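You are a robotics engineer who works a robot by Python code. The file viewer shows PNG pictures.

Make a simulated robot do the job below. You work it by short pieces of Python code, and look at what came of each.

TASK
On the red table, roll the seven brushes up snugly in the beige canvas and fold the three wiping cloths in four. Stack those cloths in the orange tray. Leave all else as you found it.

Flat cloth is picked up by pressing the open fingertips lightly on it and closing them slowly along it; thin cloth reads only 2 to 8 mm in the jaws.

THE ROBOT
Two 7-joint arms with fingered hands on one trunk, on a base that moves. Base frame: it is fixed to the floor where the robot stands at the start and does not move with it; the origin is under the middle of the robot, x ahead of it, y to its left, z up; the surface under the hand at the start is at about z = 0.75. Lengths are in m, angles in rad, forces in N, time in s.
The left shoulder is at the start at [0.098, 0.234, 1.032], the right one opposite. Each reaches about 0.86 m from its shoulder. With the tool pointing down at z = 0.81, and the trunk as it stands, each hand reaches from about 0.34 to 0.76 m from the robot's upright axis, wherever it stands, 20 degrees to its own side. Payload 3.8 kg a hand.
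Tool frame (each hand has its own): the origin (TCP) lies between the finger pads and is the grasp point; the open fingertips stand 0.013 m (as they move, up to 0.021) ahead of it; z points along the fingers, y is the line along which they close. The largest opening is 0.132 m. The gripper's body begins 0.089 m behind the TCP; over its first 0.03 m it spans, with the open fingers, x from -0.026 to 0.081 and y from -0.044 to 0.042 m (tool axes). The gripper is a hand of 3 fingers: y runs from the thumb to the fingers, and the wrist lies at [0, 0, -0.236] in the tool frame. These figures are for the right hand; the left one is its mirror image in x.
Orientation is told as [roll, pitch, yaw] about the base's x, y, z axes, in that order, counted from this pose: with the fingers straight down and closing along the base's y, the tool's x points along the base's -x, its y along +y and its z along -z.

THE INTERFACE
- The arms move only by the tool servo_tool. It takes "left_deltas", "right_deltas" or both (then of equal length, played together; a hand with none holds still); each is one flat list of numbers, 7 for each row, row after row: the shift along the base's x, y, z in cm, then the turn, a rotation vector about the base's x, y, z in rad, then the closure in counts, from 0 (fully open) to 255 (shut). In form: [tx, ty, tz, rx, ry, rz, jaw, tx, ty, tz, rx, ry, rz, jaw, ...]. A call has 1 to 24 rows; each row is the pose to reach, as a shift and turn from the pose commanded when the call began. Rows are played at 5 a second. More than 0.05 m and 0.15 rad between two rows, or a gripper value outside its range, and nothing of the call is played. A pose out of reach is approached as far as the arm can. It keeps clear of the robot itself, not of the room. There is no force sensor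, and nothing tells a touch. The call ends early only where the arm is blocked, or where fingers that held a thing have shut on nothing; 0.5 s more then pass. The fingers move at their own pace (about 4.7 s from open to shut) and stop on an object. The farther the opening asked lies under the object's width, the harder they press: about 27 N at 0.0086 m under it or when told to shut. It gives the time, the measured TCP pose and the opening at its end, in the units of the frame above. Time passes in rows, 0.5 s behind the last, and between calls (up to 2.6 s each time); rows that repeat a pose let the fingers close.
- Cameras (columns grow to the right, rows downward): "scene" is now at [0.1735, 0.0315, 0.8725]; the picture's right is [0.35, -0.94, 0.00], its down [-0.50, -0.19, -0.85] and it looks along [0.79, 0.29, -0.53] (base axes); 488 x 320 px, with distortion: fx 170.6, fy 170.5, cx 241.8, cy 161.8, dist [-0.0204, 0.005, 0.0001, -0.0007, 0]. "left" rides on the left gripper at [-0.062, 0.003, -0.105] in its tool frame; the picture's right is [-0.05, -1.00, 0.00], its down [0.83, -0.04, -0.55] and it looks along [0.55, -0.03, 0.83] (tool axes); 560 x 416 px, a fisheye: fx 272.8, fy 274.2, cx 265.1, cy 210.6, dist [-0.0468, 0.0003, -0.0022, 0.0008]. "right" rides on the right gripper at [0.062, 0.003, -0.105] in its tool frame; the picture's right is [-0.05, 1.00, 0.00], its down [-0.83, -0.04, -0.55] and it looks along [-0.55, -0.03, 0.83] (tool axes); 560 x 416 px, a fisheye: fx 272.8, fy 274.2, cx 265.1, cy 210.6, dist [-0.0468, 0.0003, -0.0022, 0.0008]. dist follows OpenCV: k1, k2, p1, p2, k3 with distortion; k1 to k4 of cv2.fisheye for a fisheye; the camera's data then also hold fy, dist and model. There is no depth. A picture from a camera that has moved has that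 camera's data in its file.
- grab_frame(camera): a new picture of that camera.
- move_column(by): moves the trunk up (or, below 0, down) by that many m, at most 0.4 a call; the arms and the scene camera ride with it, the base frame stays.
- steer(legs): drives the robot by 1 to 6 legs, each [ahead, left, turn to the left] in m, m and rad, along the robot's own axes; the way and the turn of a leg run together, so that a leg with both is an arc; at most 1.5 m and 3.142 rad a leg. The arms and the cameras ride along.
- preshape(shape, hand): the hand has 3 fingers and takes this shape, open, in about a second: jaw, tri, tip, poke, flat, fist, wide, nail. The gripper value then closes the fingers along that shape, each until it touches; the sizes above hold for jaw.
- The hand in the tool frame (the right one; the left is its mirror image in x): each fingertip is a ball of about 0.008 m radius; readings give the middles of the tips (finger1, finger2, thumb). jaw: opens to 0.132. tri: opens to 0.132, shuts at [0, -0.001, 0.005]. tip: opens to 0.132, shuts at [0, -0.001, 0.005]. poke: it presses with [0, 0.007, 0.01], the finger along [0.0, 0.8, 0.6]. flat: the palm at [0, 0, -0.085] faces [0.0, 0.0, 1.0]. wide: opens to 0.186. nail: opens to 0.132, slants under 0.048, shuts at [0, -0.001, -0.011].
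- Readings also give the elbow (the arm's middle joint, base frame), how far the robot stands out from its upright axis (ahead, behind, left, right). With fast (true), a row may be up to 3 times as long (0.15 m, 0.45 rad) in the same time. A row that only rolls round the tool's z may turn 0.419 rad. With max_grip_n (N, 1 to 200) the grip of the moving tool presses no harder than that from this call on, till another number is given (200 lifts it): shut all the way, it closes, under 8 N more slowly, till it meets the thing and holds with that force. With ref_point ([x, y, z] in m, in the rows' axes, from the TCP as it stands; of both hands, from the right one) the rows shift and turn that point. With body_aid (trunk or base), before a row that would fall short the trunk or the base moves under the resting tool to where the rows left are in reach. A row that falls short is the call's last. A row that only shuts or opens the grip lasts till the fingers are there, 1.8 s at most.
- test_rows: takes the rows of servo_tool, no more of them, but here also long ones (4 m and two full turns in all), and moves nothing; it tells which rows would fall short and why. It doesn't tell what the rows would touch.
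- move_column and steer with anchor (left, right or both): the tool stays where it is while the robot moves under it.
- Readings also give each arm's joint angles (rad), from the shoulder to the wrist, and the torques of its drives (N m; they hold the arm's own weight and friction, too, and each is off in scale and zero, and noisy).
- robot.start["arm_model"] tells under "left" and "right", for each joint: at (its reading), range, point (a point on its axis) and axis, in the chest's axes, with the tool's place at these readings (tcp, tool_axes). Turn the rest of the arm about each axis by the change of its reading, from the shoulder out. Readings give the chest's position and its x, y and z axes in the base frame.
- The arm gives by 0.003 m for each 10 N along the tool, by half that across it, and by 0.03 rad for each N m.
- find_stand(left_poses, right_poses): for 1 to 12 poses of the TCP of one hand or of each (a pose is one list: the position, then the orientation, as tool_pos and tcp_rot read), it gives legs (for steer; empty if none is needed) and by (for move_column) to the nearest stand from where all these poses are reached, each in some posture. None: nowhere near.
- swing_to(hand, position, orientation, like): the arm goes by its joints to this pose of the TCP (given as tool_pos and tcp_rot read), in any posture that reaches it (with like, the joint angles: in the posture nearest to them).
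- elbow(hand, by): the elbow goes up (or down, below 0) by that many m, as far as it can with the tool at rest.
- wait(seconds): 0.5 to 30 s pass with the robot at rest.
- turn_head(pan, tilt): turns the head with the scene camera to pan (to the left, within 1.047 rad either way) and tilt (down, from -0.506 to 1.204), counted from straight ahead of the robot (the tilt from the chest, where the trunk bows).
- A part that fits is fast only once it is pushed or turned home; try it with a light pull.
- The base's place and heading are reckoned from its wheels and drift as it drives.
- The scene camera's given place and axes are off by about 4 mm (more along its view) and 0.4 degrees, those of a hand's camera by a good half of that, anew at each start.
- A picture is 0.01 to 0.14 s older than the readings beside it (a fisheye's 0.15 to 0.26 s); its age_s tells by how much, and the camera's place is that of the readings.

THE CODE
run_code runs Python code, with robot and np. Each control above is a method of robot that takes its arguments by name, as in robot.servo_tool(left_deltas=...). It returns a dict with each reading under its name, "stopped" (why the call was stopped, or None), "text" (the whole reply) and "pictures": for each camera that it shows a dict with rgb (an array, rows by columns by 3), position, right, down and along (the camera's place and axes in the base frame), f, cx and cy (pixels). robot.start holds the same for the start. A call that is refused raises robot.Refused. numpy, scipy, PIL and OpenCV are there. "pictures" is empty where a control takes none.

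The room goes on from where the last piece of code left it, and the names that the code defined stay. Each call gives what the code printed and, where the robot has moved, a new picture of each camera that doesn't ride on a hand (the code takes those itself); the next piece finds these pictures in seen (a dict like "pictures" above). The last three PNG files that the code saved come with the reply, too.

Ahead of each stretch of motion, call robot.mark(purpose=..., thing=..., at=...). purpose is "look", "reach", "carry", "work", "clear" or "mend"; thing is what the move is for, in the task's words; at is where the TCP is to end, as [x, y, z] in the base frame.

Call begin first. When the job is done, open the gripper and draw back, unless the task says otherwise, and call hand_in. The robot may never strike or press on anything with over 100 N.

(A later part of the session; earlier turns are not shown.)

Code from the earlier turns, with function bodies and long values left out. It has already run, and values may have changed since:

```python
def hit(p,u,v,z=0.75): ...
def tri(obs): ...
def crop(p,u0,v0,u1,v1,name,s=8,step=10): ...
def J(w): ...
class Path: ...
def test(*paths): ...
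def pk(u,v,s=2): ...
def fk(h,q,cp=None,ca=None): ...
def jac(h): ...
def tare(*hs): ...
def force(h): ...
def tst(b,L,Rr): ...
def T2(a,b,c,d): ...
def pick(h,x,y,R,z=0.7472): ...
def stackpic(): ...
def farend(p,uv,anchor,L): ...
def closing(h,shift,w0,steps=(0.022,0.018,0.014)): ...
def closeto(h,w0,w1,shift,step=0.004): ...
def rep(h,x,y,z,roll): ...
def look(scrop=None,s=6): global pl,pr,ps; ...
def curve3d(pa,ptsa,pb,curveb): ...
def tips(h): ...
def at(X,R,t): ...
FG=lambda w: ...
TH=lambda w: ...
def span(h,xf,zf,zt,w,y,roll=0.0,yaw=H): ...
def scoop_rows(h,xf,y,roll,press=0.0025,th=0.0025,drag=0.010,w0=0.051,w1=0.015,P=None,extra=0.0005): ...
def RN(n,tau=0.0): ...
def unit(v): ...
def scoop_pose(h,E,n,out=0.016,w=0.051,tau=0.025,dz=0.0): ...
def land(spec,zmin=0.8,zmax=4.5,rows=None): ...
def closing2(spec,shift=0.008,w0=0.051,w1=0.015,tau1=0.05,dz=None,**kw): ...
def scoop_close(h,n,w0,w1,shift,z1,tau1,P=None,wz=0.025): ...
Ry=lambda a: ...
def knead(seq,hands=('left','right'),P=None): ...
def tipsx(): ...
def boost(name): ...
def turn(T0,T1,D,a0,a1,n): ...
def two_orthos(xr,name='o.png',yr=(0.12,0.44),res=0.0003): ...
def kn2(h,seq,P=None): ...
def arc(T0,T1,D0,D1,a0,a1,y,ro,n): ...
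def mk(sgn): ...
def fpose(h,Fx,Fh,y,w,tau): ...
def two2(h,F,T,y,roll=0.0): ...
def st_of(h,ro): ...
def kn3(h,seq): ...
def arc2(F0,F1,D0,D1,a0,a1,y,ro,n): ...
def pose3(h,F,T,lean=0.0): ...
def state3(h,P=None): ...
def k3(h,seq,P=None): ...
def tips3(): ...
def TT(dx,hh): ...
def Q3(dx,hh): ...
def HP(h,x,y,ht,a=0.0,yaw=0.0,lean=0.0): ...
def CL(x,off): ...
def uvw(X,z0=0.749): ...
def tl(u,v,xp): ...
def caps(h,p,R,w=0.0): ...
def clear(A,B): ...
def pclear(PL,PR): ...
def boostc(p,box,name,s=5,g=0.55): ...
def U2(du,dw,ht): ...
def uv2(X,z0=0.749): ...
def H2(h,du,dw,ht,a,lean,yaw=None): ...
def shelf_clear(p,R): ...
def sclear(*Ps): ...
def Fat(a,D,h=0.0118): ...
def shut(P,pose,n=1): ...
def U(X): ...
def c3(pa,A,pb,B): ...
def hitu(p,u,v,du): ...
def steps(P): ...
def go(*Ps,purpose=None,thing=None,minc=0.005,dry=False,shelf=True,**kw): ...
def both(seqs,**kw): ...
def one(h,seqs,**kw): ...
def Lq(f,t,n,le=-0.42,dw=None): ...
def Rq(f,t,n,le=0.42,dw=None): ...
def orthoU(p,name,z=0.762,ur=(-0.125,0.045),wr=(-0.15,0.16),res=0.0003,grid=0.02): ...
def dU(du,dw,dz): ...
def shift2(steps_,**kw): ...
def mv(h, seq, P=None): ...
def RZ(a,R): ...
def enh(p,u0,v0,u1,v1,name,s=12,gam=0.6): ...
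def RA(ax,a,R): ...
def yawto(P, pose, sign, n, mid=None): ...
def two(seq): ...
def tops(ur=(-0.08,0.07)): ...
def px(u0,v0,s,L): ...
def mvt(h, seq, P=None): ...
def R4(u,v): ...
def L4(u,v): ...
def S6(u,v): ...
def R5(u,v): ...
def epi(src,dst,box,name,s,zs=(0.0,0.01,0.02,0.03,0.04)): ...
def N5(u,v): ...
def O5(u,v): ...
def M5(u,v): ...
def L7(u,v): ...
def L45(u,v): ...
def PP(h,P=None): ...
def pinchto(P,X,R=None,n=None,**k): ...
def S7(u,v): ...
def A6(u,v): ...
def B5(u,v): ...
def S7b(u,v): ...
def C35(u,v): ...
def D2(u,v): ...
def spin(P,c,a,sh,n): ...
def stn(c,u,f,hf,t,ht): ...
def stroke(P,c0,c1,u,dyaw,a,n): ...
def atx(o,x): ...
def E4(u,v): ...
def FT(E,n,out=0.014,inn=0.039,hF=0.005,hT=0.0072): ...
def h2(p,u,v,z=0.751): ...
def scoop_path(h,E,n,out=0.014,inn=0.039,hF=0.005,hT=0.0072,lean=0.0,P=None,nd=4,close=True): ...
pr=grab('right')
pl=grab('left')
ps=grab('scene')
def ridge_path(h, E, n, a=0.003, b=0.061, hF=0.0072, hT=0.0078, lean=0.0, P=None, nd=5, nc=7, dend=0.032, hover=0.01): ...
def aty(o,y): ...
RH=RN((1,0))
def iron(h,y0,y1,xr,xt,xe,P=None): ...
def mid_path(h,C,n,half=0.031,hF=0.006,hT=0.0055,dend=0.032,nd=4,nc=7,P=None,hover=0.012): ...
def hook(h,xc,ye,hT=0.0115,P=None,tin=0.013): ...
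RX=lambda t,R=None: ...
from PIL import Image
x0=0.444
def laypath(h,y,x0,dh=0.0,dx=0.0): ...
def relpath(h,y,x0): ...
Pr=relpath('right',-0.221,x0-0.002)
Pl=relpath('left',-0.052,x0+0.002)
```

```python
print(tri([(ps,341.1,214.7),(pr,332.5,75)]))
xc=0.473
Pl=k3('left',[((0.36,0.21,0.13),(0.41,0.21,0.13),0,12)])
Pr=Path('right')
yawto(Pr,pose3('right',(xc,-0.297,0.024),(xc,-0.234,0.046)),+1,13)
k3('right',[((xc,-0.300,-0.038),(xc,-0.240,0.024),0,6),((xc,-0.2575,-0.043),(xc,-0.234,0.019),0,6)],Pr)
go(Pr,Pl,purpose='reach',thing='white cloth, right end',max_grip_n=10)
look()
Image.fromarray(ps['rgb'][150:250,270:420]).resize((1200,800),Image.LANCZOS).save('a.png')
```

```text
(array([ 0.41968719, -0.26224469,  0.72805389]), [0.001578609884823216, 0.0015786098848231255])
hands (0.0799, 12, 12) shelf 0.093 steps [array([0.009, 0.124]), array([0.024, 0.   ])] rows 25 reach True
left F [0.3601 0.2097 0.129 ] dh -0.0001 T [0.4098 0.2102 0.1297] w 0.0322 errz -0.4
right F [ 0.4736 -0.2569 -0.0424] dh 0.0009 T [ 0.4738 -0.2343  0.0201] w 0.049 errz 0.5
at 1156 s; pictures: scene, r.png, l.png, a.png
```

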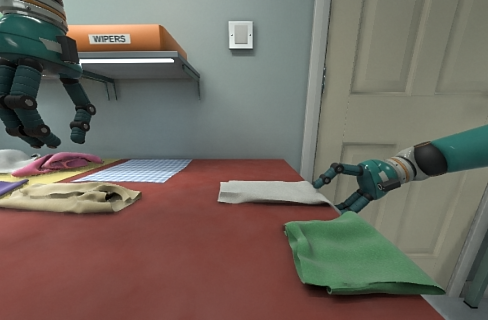

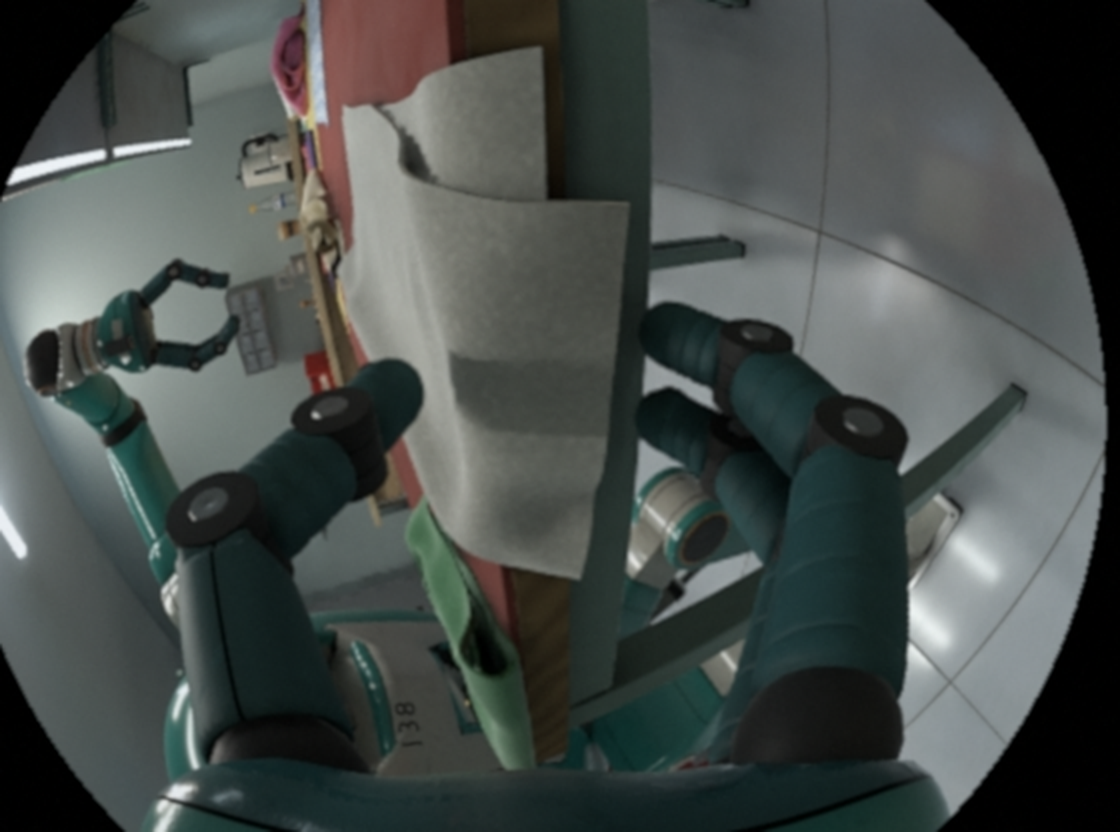

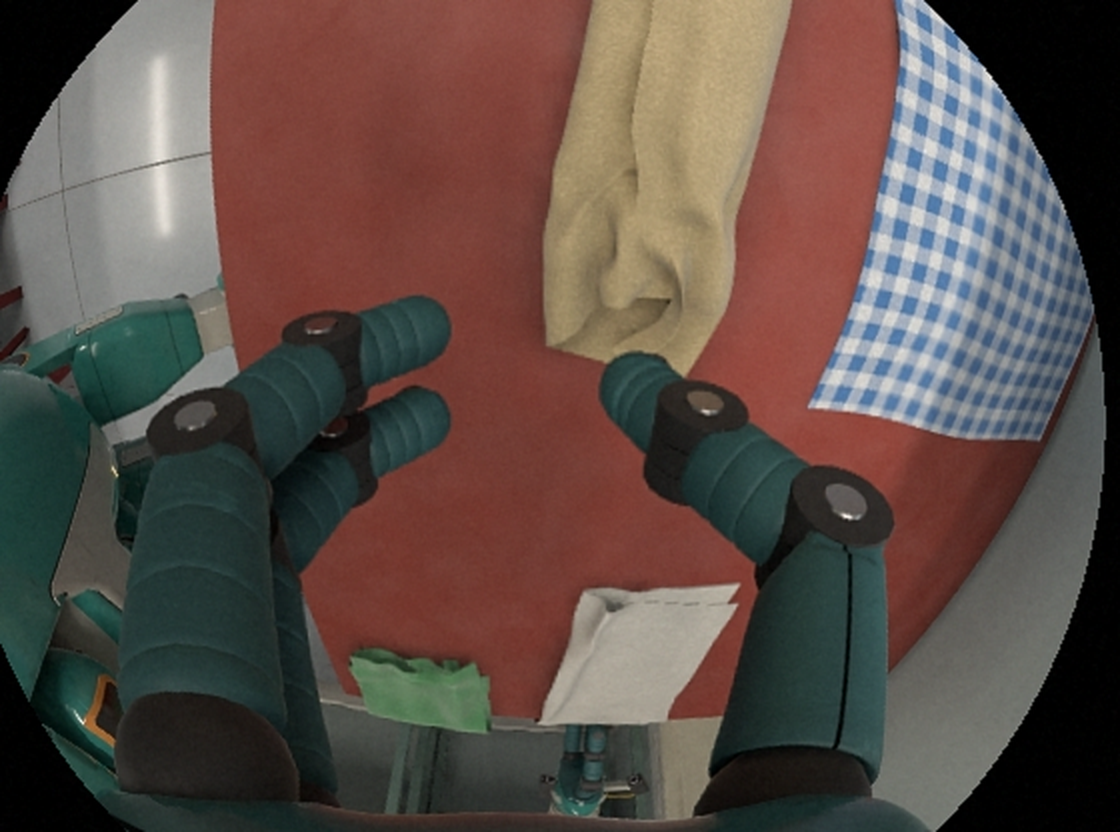

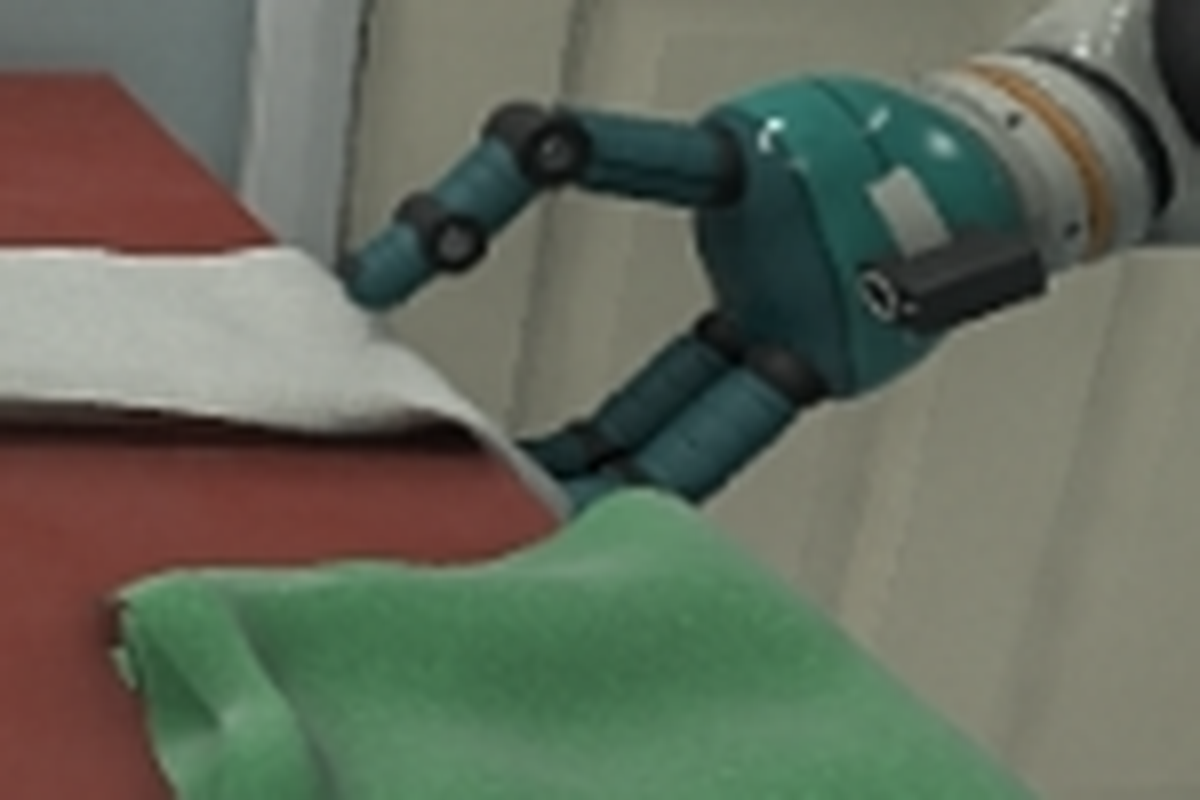

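```python
print(pr['position'])
for y in (-0.254,-0.257,-0.26): print('botFR',aty((pr,271,23.5),y).round(4))
for y in (-0.262,-0.266,-0.27): print('topFR',aty((pr,314,101.5),y).round(4),'top mid',aty((pr,304,210),y).round(4),'sp',aty((pr,290,289),y).round(4))
for y in (-0.242,-0.244): print('edge top',aty((pr,231,15),y).round(4),'edge bot',aty((pr,279,15),y).round(4),'| near',aty((pr,257,300),y).round(4),aty((pr,285,310),y).round(4))
```

```text
[ 0.537  -0.3494  0.778 ]
botFR [ 0.5482 -0.254   0.7361]
botFR [ 0.5479 -0.257   0.7375]
botFR [ 0.5475 -0.26    0.7388]
topFR [ 0.5172 -0.262   0.7236] top mid [ 0.4695 -0.262   0.7273] sp [ 0.4188 -0.262   0.7338]
topFR [ 0.5181 -0.266   0.7261] top mid [ 0.4726 -0.266   0.7297] sp [ 0.4242 -0.266   0.7358]
topFR [ 0.519  -0.27    0.7285] top mid [ 0.4757 -0.27    0.732 ] sp [ 0.4297 -0.27    0.7378]
edge top [ 0.554  -0.242   0.7475] edge bot [ 0.5537 -0.242   0.7271] | near [ 0.3925 -0.242   0.7478] [ 0.3687 -0.242   0.7274]
edge top [ 0.5536 -0.244   0.7481] edge bot [ 0.5534 -0.244   0.728 ] | near [ 0.3952 -0.244   0.7484] [ 0.3718 -0.244   0.7283]
at 1156 s; pictures: none, as the robot has not moved
```

```python
Pr=k3('right',[((xc,-0.2532,-0.034),(xc,-0.232,0.018),0,3),((xc,-0.2535,-0.012),(xc,-0.228,0.020),0,5),((xc,-0.2545,-0.002),(xc,-0.227,0.018),0,3)])
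go(Pr,purpose='reach',thing='white cloth, right end',max_grip_n=10)
look()
Image.fromarray(ps['rgb'][150:250,270:420]).resize((1200,800),Image.LANCZOS).save('l.png')
```

```text
hands (0.4174, 12, 8) shelf 0.4035 steps [array([0.003, 0.103])] rows 11 reach True
left F [0.36   0.2097 0.129 ] dh -0.0001 T [0.4097 0.2102 0.1297] w 0.0322 errz -0.4
right F [ 0.4738 -0.2548 -0.0008] dh -0.0003 T [ 0.4741 -0.2295  0.0178] w 0.0184 errz -0.1
at 1159 s; pictures: scene, r.png, l.png
```

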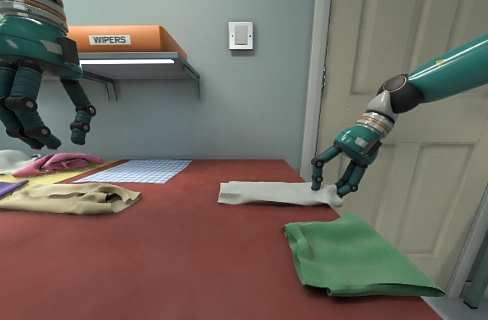

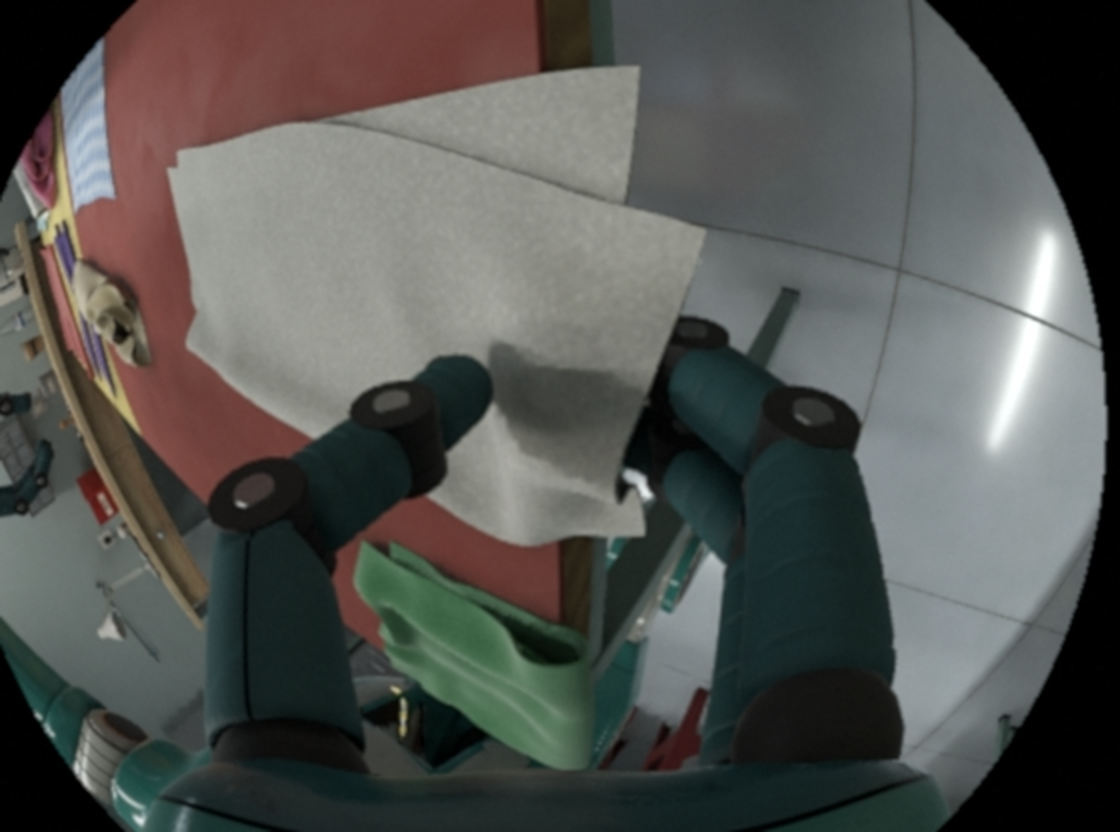

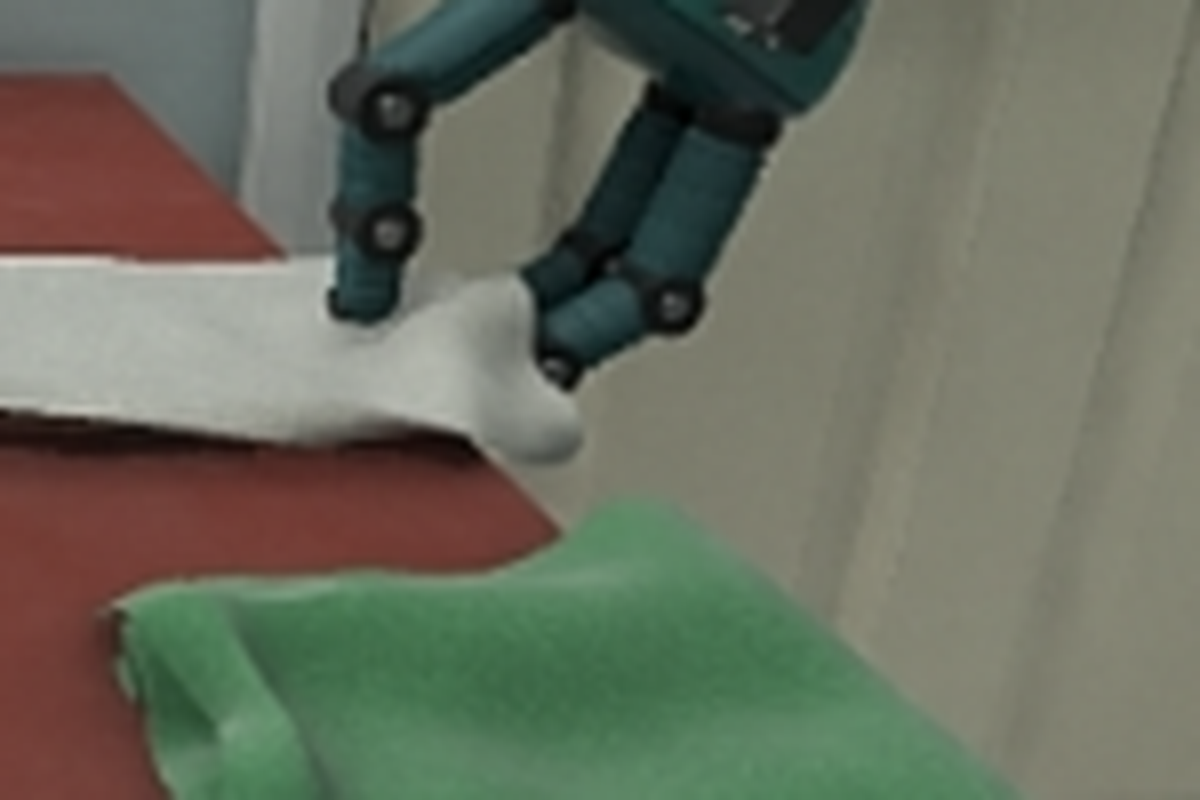

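```python
Pr=k3('right',[((xc,-0.2545,0.003),(xc,-0.233,0.019),0,2)]); Pr.hold(3,255)
go(Pr,purpose='work',thing='fold white cloth',max_grip_n=10)
print(PP('right'))
Pr=pinchto(Path('right'),(xc+0.001,-0.236,0.036),RX(-0.45),n=5)
go(Pr,purpose='work',thing='fold white cloth')
look()
Image.fromarray(ps['rgb'][140:240,240:390]).resize((1200,800),Image.LANCZOS).save('l.png')
```

```text
hands (0.4192, 12, 8) shelf 0.4043 steps [array([0.002, 0.001])] rows 5 reach True
left F [0.36   0.2098 0.129 ] dh -0.0001 T [0.4097 0.2103 0.1297] w 0.0322 errz -0.4
right F [ 0.4739 -0.2508  0.0074] dh 0.0008 T [ 0.4744 -0.2416  0.0164] w 0.0047 errz -0.1
[ 0.473      -0.24388779  0.0112086 ]
hands (0.4013, 12, 7) shelf 0.3707 steps [array([0.005, 0.027])] rows 5 reach True
left F [0.36   0.2099 0.129 ] dh -0.0001 T [0.4097 0.2104 0.1297] w 0.0322 errz -0.4
right F [ 0.4746 -0.2434  0.0333] dh 0.0005 T [ 0.4751 -0.2331  0.0409] w 0.0032 errz -0.0
at 1163 s; pictures: scene, r.png, l.png
```

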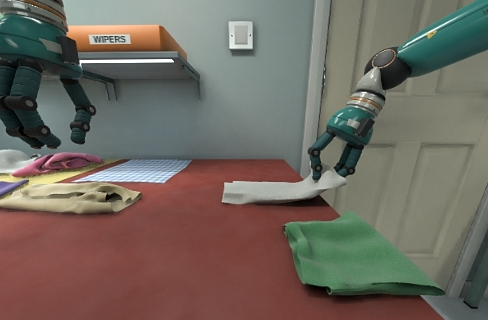

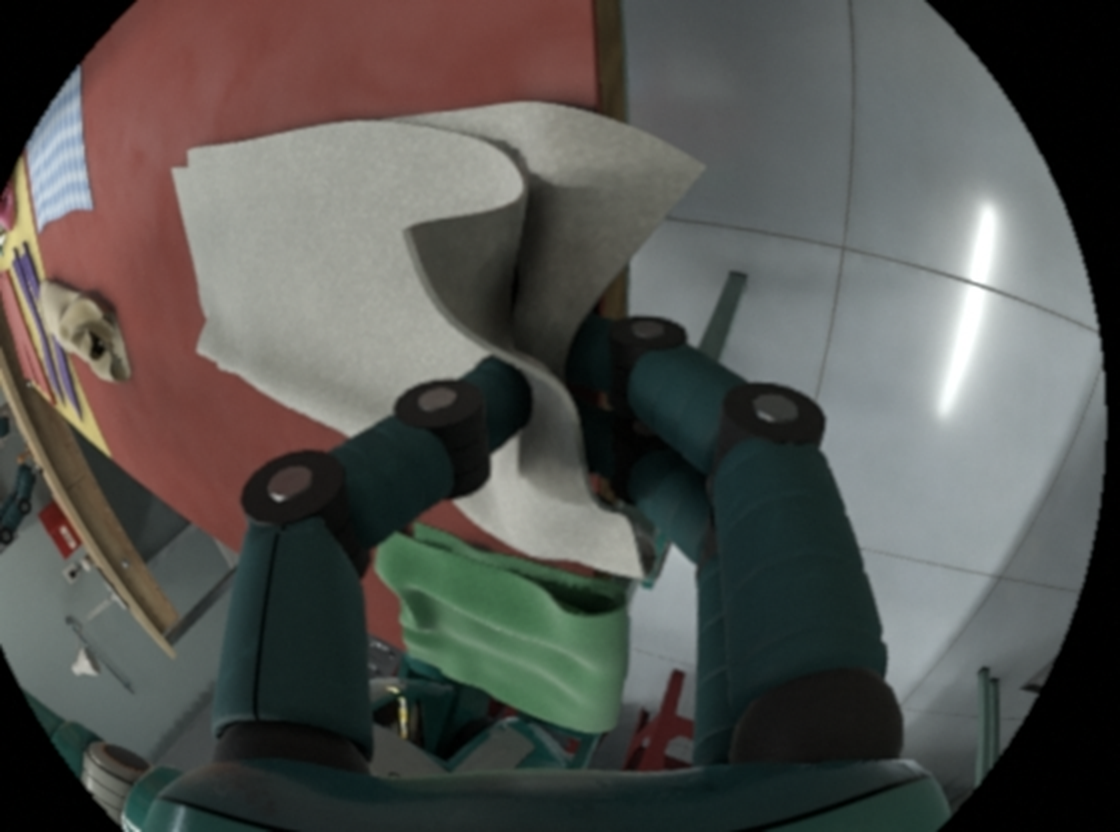

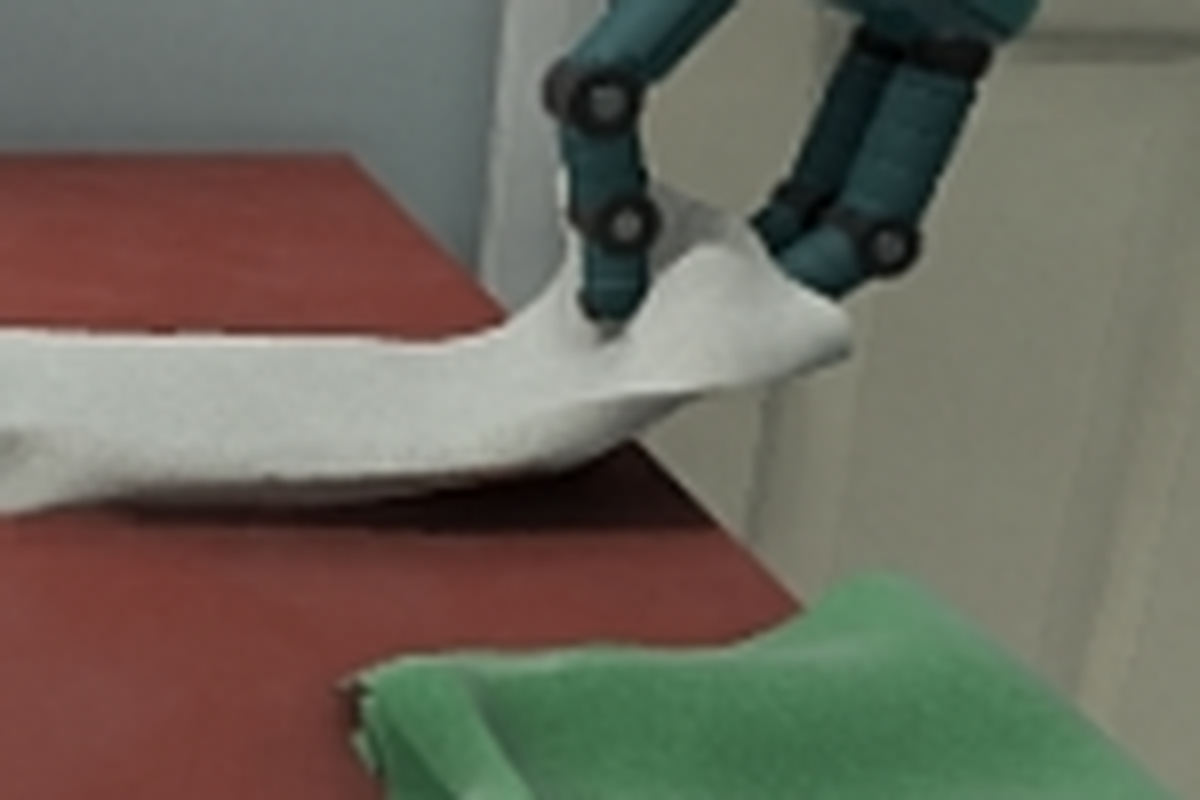

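```python
Pr=Path('right')
pinchto(Pr,(xc+0.003,-0.205,0.074),RX(-0.15),n=5)
pinchto(Pr,(xc+0.006,-0.155,0.092),RX(0.15),n=5)
pinchto(Pr,(xc+0.009,-0.112,0.078),RX(0.40),n=5)
pinchto(Pr,(xc+0.011,-0.085,0.052),RX(0.58),n=4)
go(Pr,purpose='work',thing='fold white cloth')
look()
Image.fromarray(ps['rgb'][140:240,190:340]).resize((1200,800),Image.LANCZOS).save('a.png')
```

```text
hands (0.105, 12, 10) shelf 0.0711 steps [array([0.011, 0.06 ])] rows 19 reach True
left F [0.36   0.2096 0.1291] dh -0.0001 T [0.4097 0.2101 0.1298] w 0.0322 errz -0.3
right F [ 0.4844 -0.0914  0.0566] dh -0.0005 T [ 0.4849 -0.0795  0.0517] w 0.0032 errz -0.3
at 1168 s; pictures: scene, r.png, l.png, a.png
```

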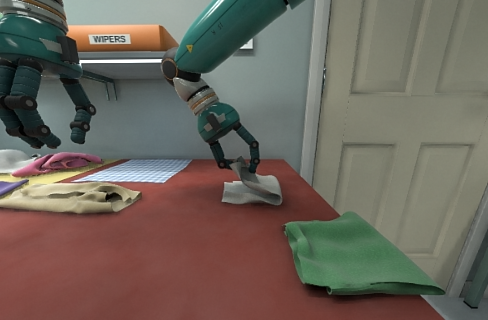

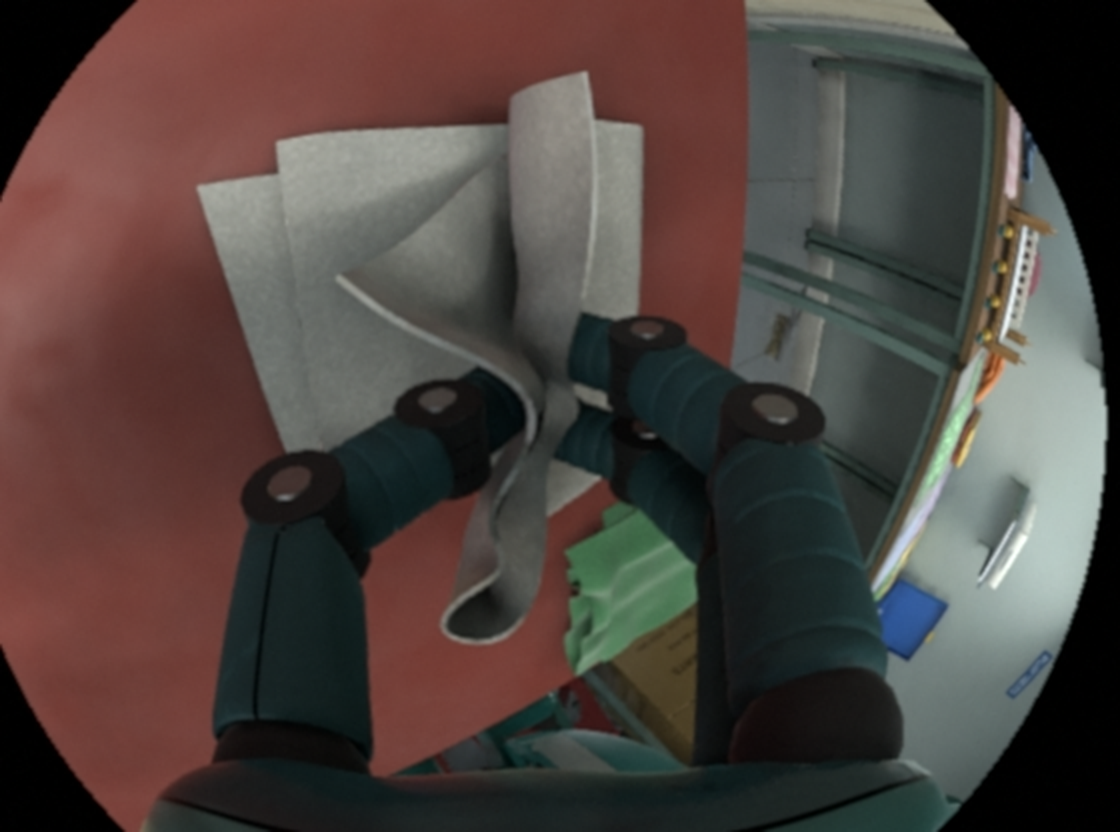

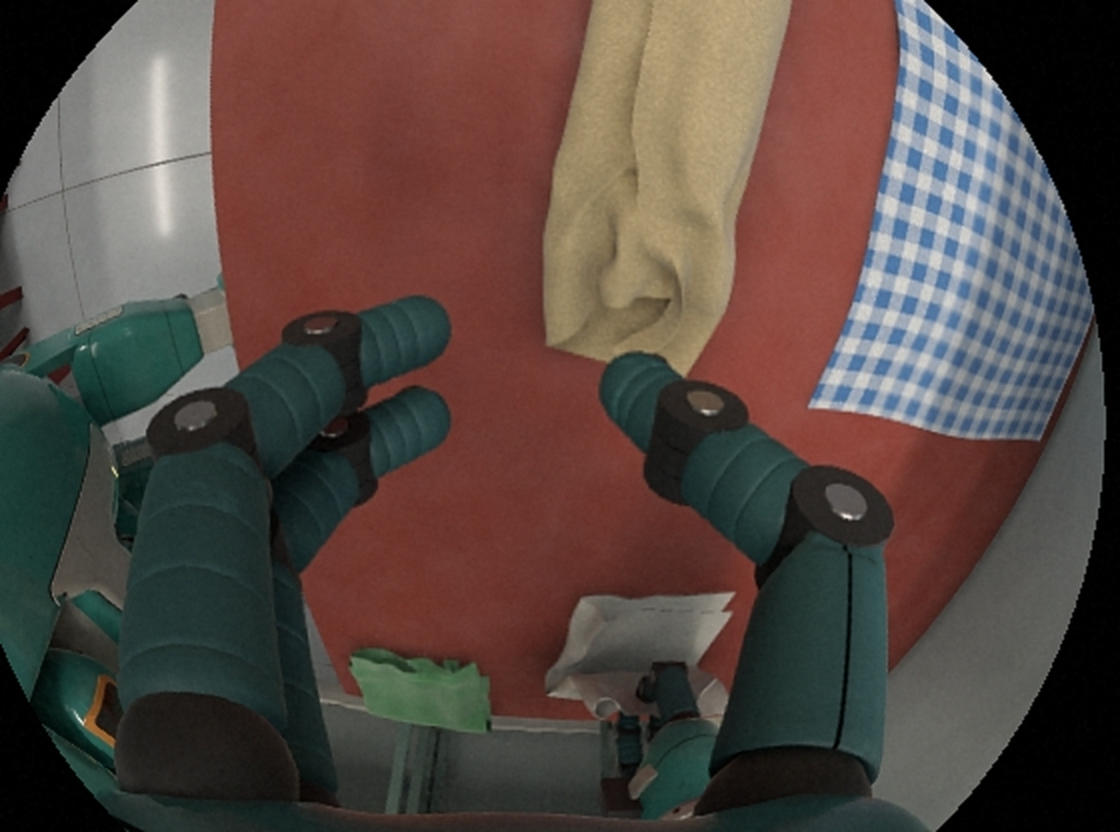

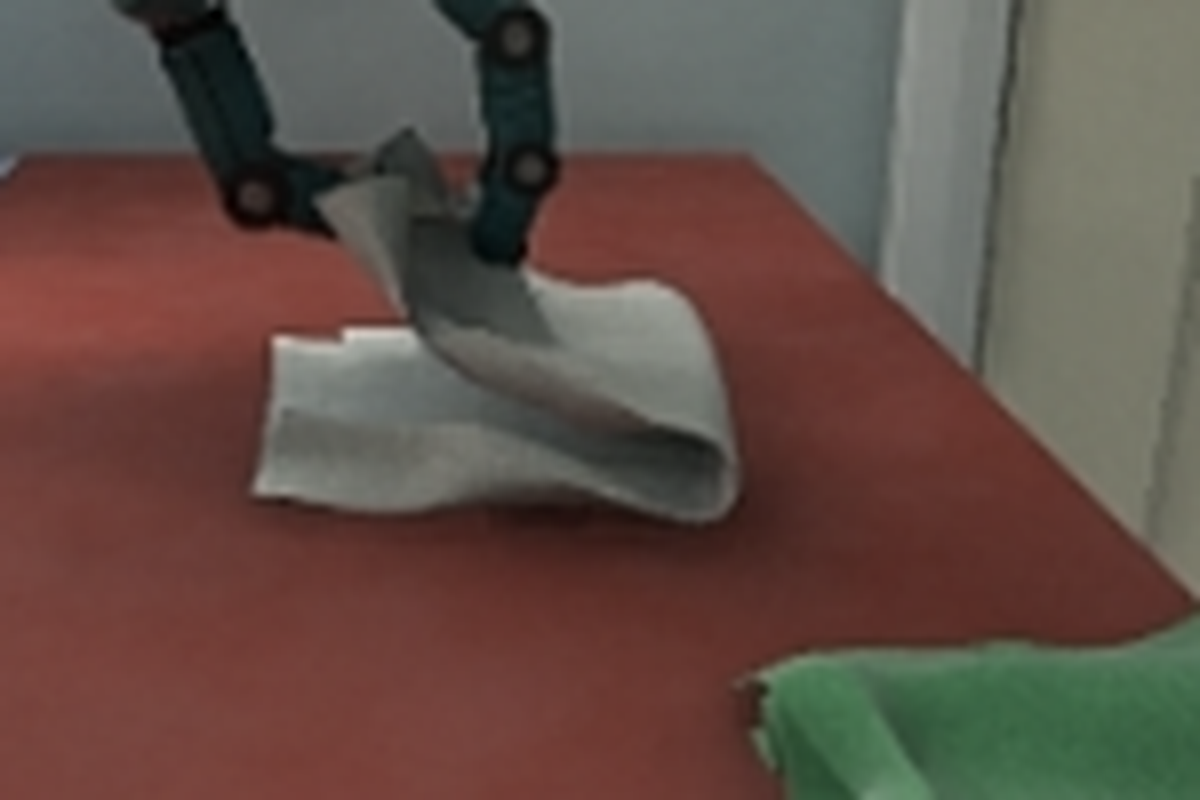

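```python
for n,(u,v,z) in dict(botFL=(197,186,0.751),topFL=(277,142,0.752),bot_side=(287,450,0.751),top_side=(322,445,0.753),foldF=(643,126,0.760),foldM=(638,310,0.76)).items(): print('R',n,h2(pr,u,v,z).round(4))
sp=lambda u,v:(ps,190+u/8-0.5,140+v/8-0.5)
print('spL',hit(*sp(252,494),0.747).round(4),'fold near',atx(sp(740,480),0.425).round(4),'spine end',tri([sp(318,200),(pr,222,313)]))
print('corner D',tri([sp(408,128),(pr,293,36)]))
print('L fold near',h2(pl,547,695,0.756).round(4),'L spL',h2(pl,581,597,0.749).round(4))
```

```text
R botFL [ 0.5416 -0.0254  0.751 ]
R topFL [ 0.547 -0.048  0.752]
R bot_side [ 0.459  -0.0308  0.751 ]
R top_side [ 0.4573 -0.0418  0.753 ]
R foldF [ 0.5389 -0.1643  0.76  ]
R foldM [ 0.4699 -0.1625  0.76  ]
spL [ 0.4399 -0.0247  0.747 ] fold near [ 0.425  -0.144   0.7582] spine end (array([ 0.444557  , -0.04496357,  0.82299646]), [0.002512181987040179, 0.0025121819870401576])
corner D (array([ 0.55026228, -0.07246598,  0.82522636]), [0.011572946406308392, 0.0115729464063084])
L fold near [ 0.416  -0.1722  0.756 ] L spL [ 0.4287 -0.0309  0.749 ]
at 1168 s; pictures: none, as the robot has not moved
```

```python
Pr=Path('right'); xf=xc+0.006; yf=-0.062
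pinchto(Pr,(xf,-0.070,0.036),RX(0.68),n=3)
pinchto(Pr,(xf,yf,0.025),RX(0.75),n=3)
ok=go(Pr,purpose='work',thing='fold white cloth')
look()
Image.fromarray(ps['rgb'][140:240,190:340]).resize((1200,800),Image.LANCZOS).save('a.png')
```

```text
hands (0.0689, 12, 10) shelf 0.0738 steps [array([0.008, 0.033])] rows 6 reach True
left F [0.36   0.2098 0.129 ] dh -0.0001 T [0.4097 0.2103 0.1297] w 0.0322 errz -0.4
right F [ 0.4792 -0.0671  0.031 ] dh -0.0008 T [ 0.4797 -0.0562  0.0241] w 0.0032 errz 0.1
at 1170 s; pictures: scene, r.png, l.png, a.png
```

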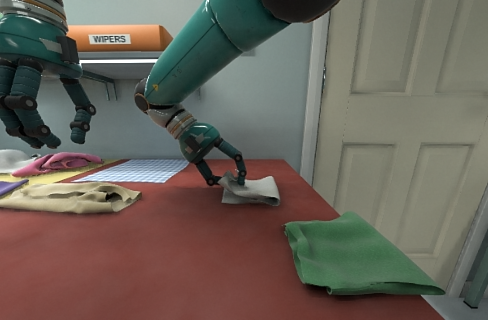

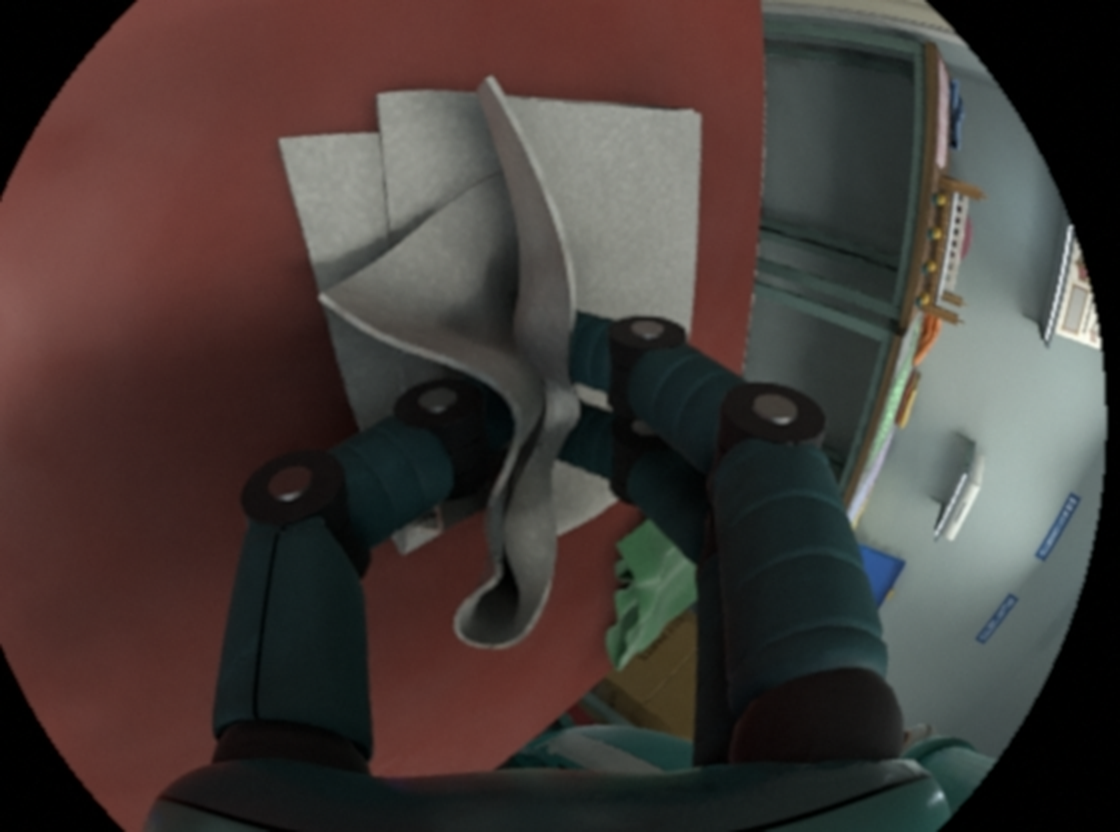

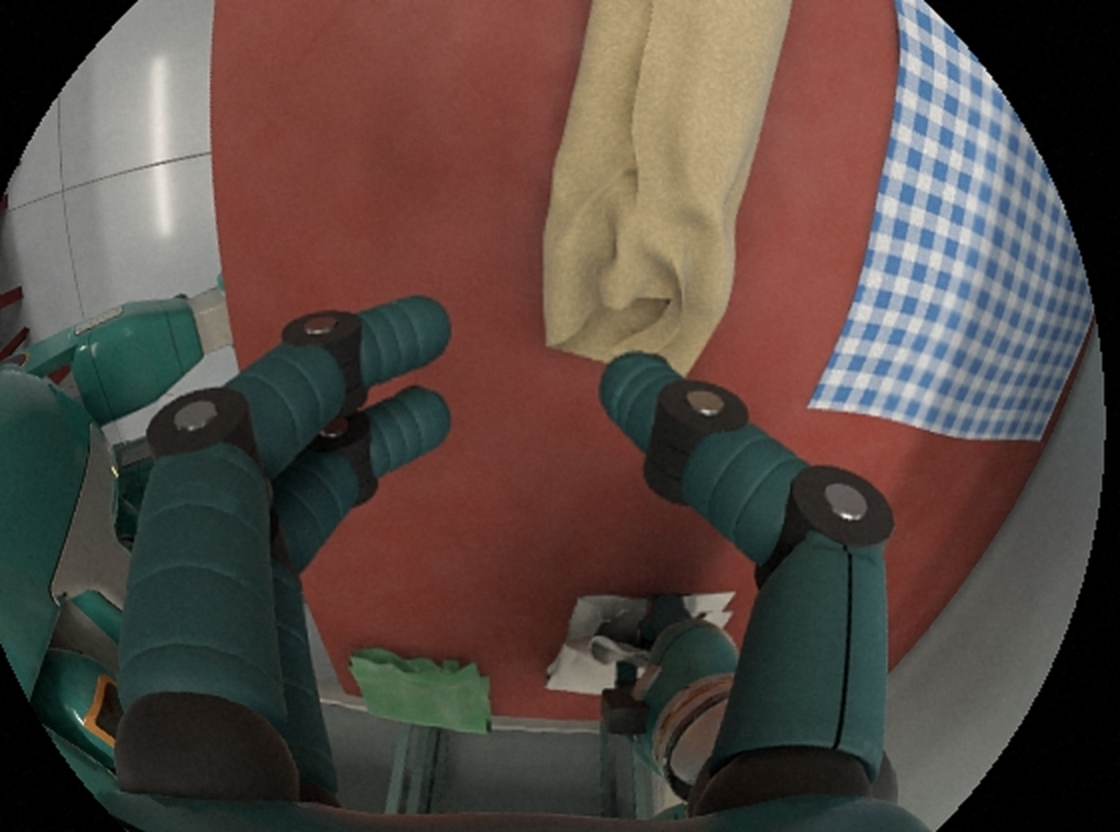

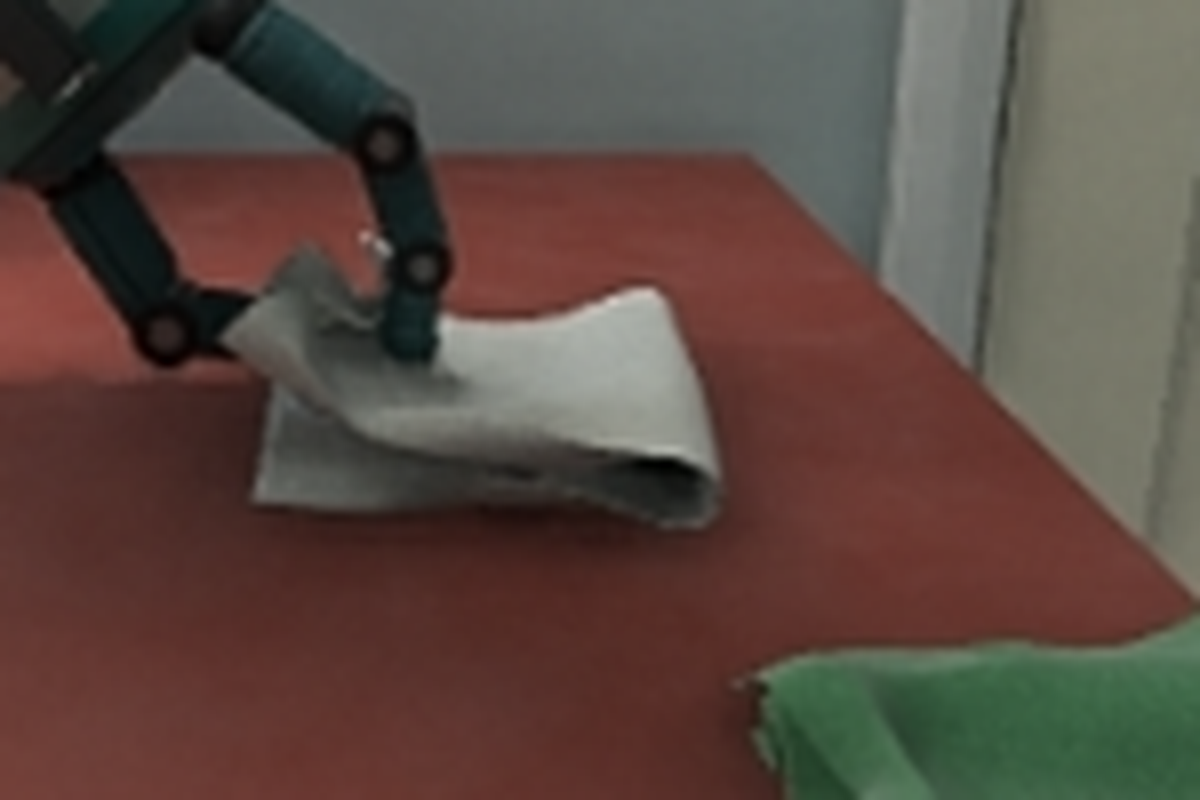

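```python
y=yf
Pr=k3('right',[((xf,y-0.022,0.042),(xf,y+0.008,0.0205),0,3),((xf,y+0.002,0.036),(xf,y+0.043,0.022),0,5),((xf,y+0.035,0.023),(xf,y+0.082,0.024),0,6),((xf,y+0.03,0.06),(xf,y+0.085,0.06),0,3),((xf+0.005,y-0.058,0.075),(xf+0.005,y+0.002,0.075),0,6)])
go(Pr,purpose='clear',thing='white cloth')
look()
Image.fromarray(ps['rgb'][140:240,190:340]).resize((1200,800),Image.LANCZOS).save('a.png')
```

```text
hands (0.0724, 12, 10) shelf 0.0754 steps [array([0.014, 0.067])] rows 23 reach True
left F [0.36   0.2098 0.1293] dh -0.0001 T [0.4097 0.2103 0.13  ] w 0.0322 errz -0.1
right F [ 0.4846 -0.1191  0.0743] dh 0.0012 T [ 0.4851 -0.0603  0.075 ] w 0.0412 errz -0.5
at 1175 s; pictures: scene, r.png, l.png, a.png
```

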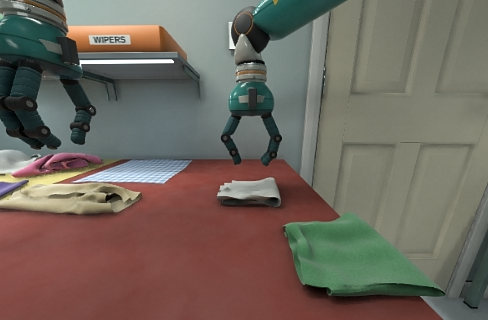

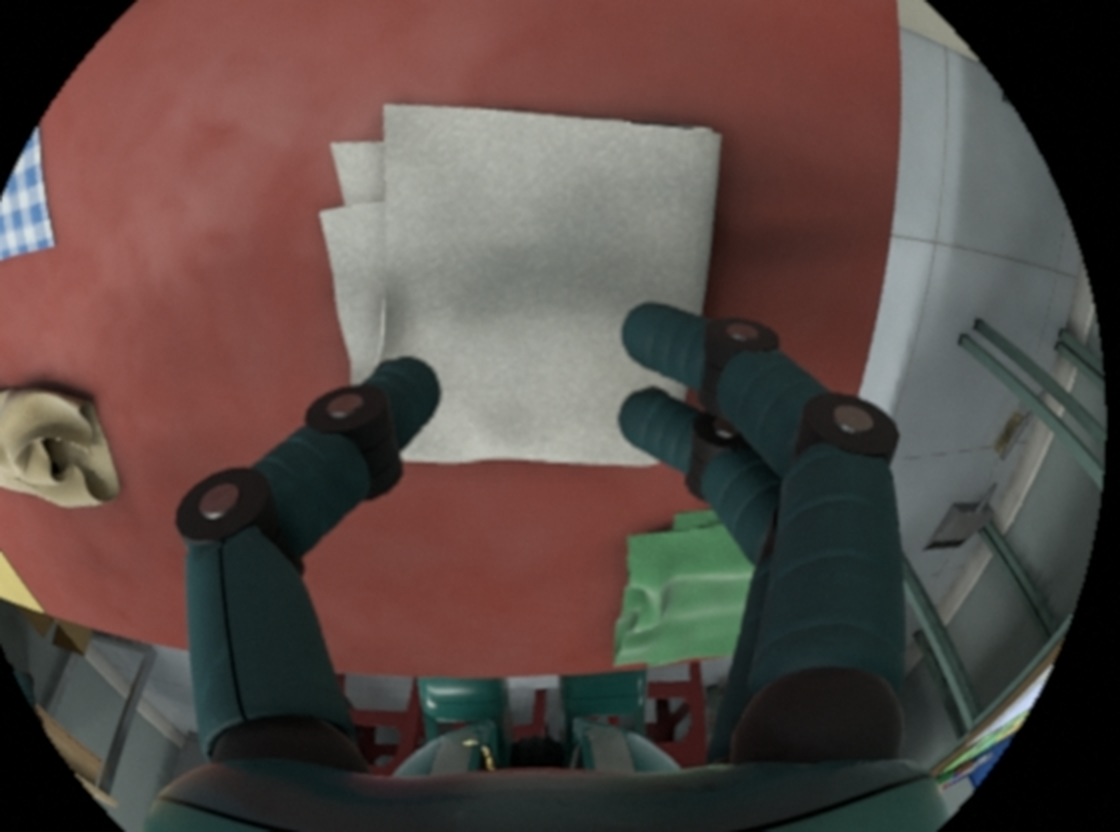

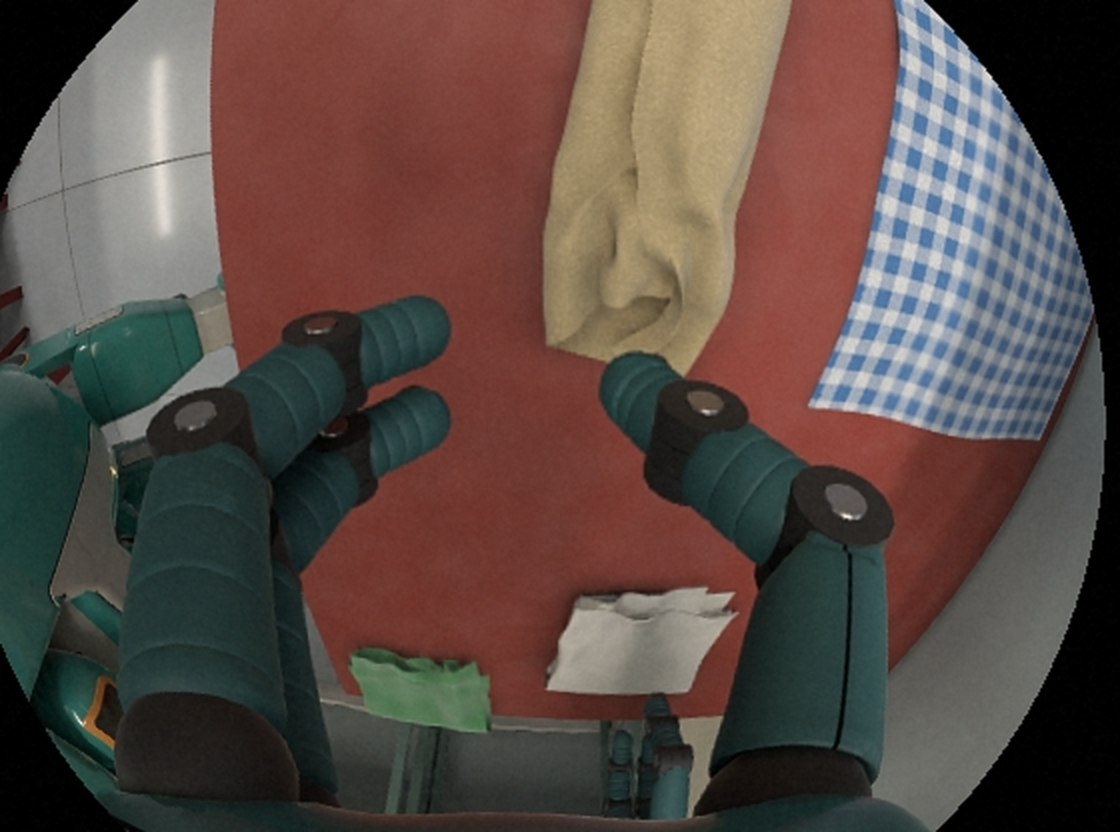

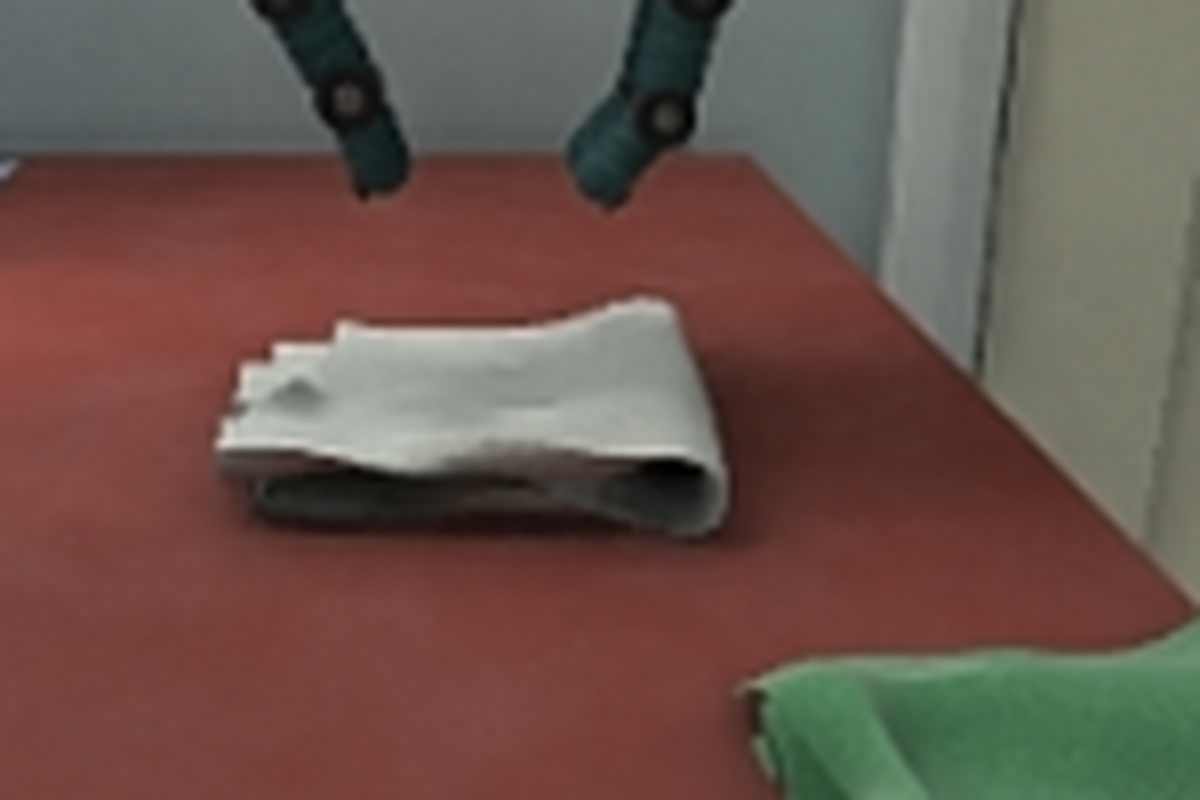

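```python
Pr=k3('right',[((0.478,-0.125,0.022),(0.478,-0.062,0.022),0,4),((0.478,-0.125,0.0102),(0.478,-0.062,0.0102),0,3),((0.448,-0.090,0.0102),(0.448,-0.027,0.0102),0,6)])
go(Pr,purpose='carry',thing='folded white cloth')
look()
```

```text
hands (0.1794, 12, 10) shelf 0.1516 steps [array([0.013, 0.   ])] rows 13 reach True
left F [0.3599 0.2097 0.1294] dh -0.0001 T [0.4096 0.2102 0.1301] w 0.0322 errz 0.0
right F [ 0.4494 -0.0898  0.0117] dh 0.0001 T [ 0.4488 -0.0253  0.0115] w 0.0448 errz 1.3
at 1178 s; pictures: scene, r.png, l.png
```

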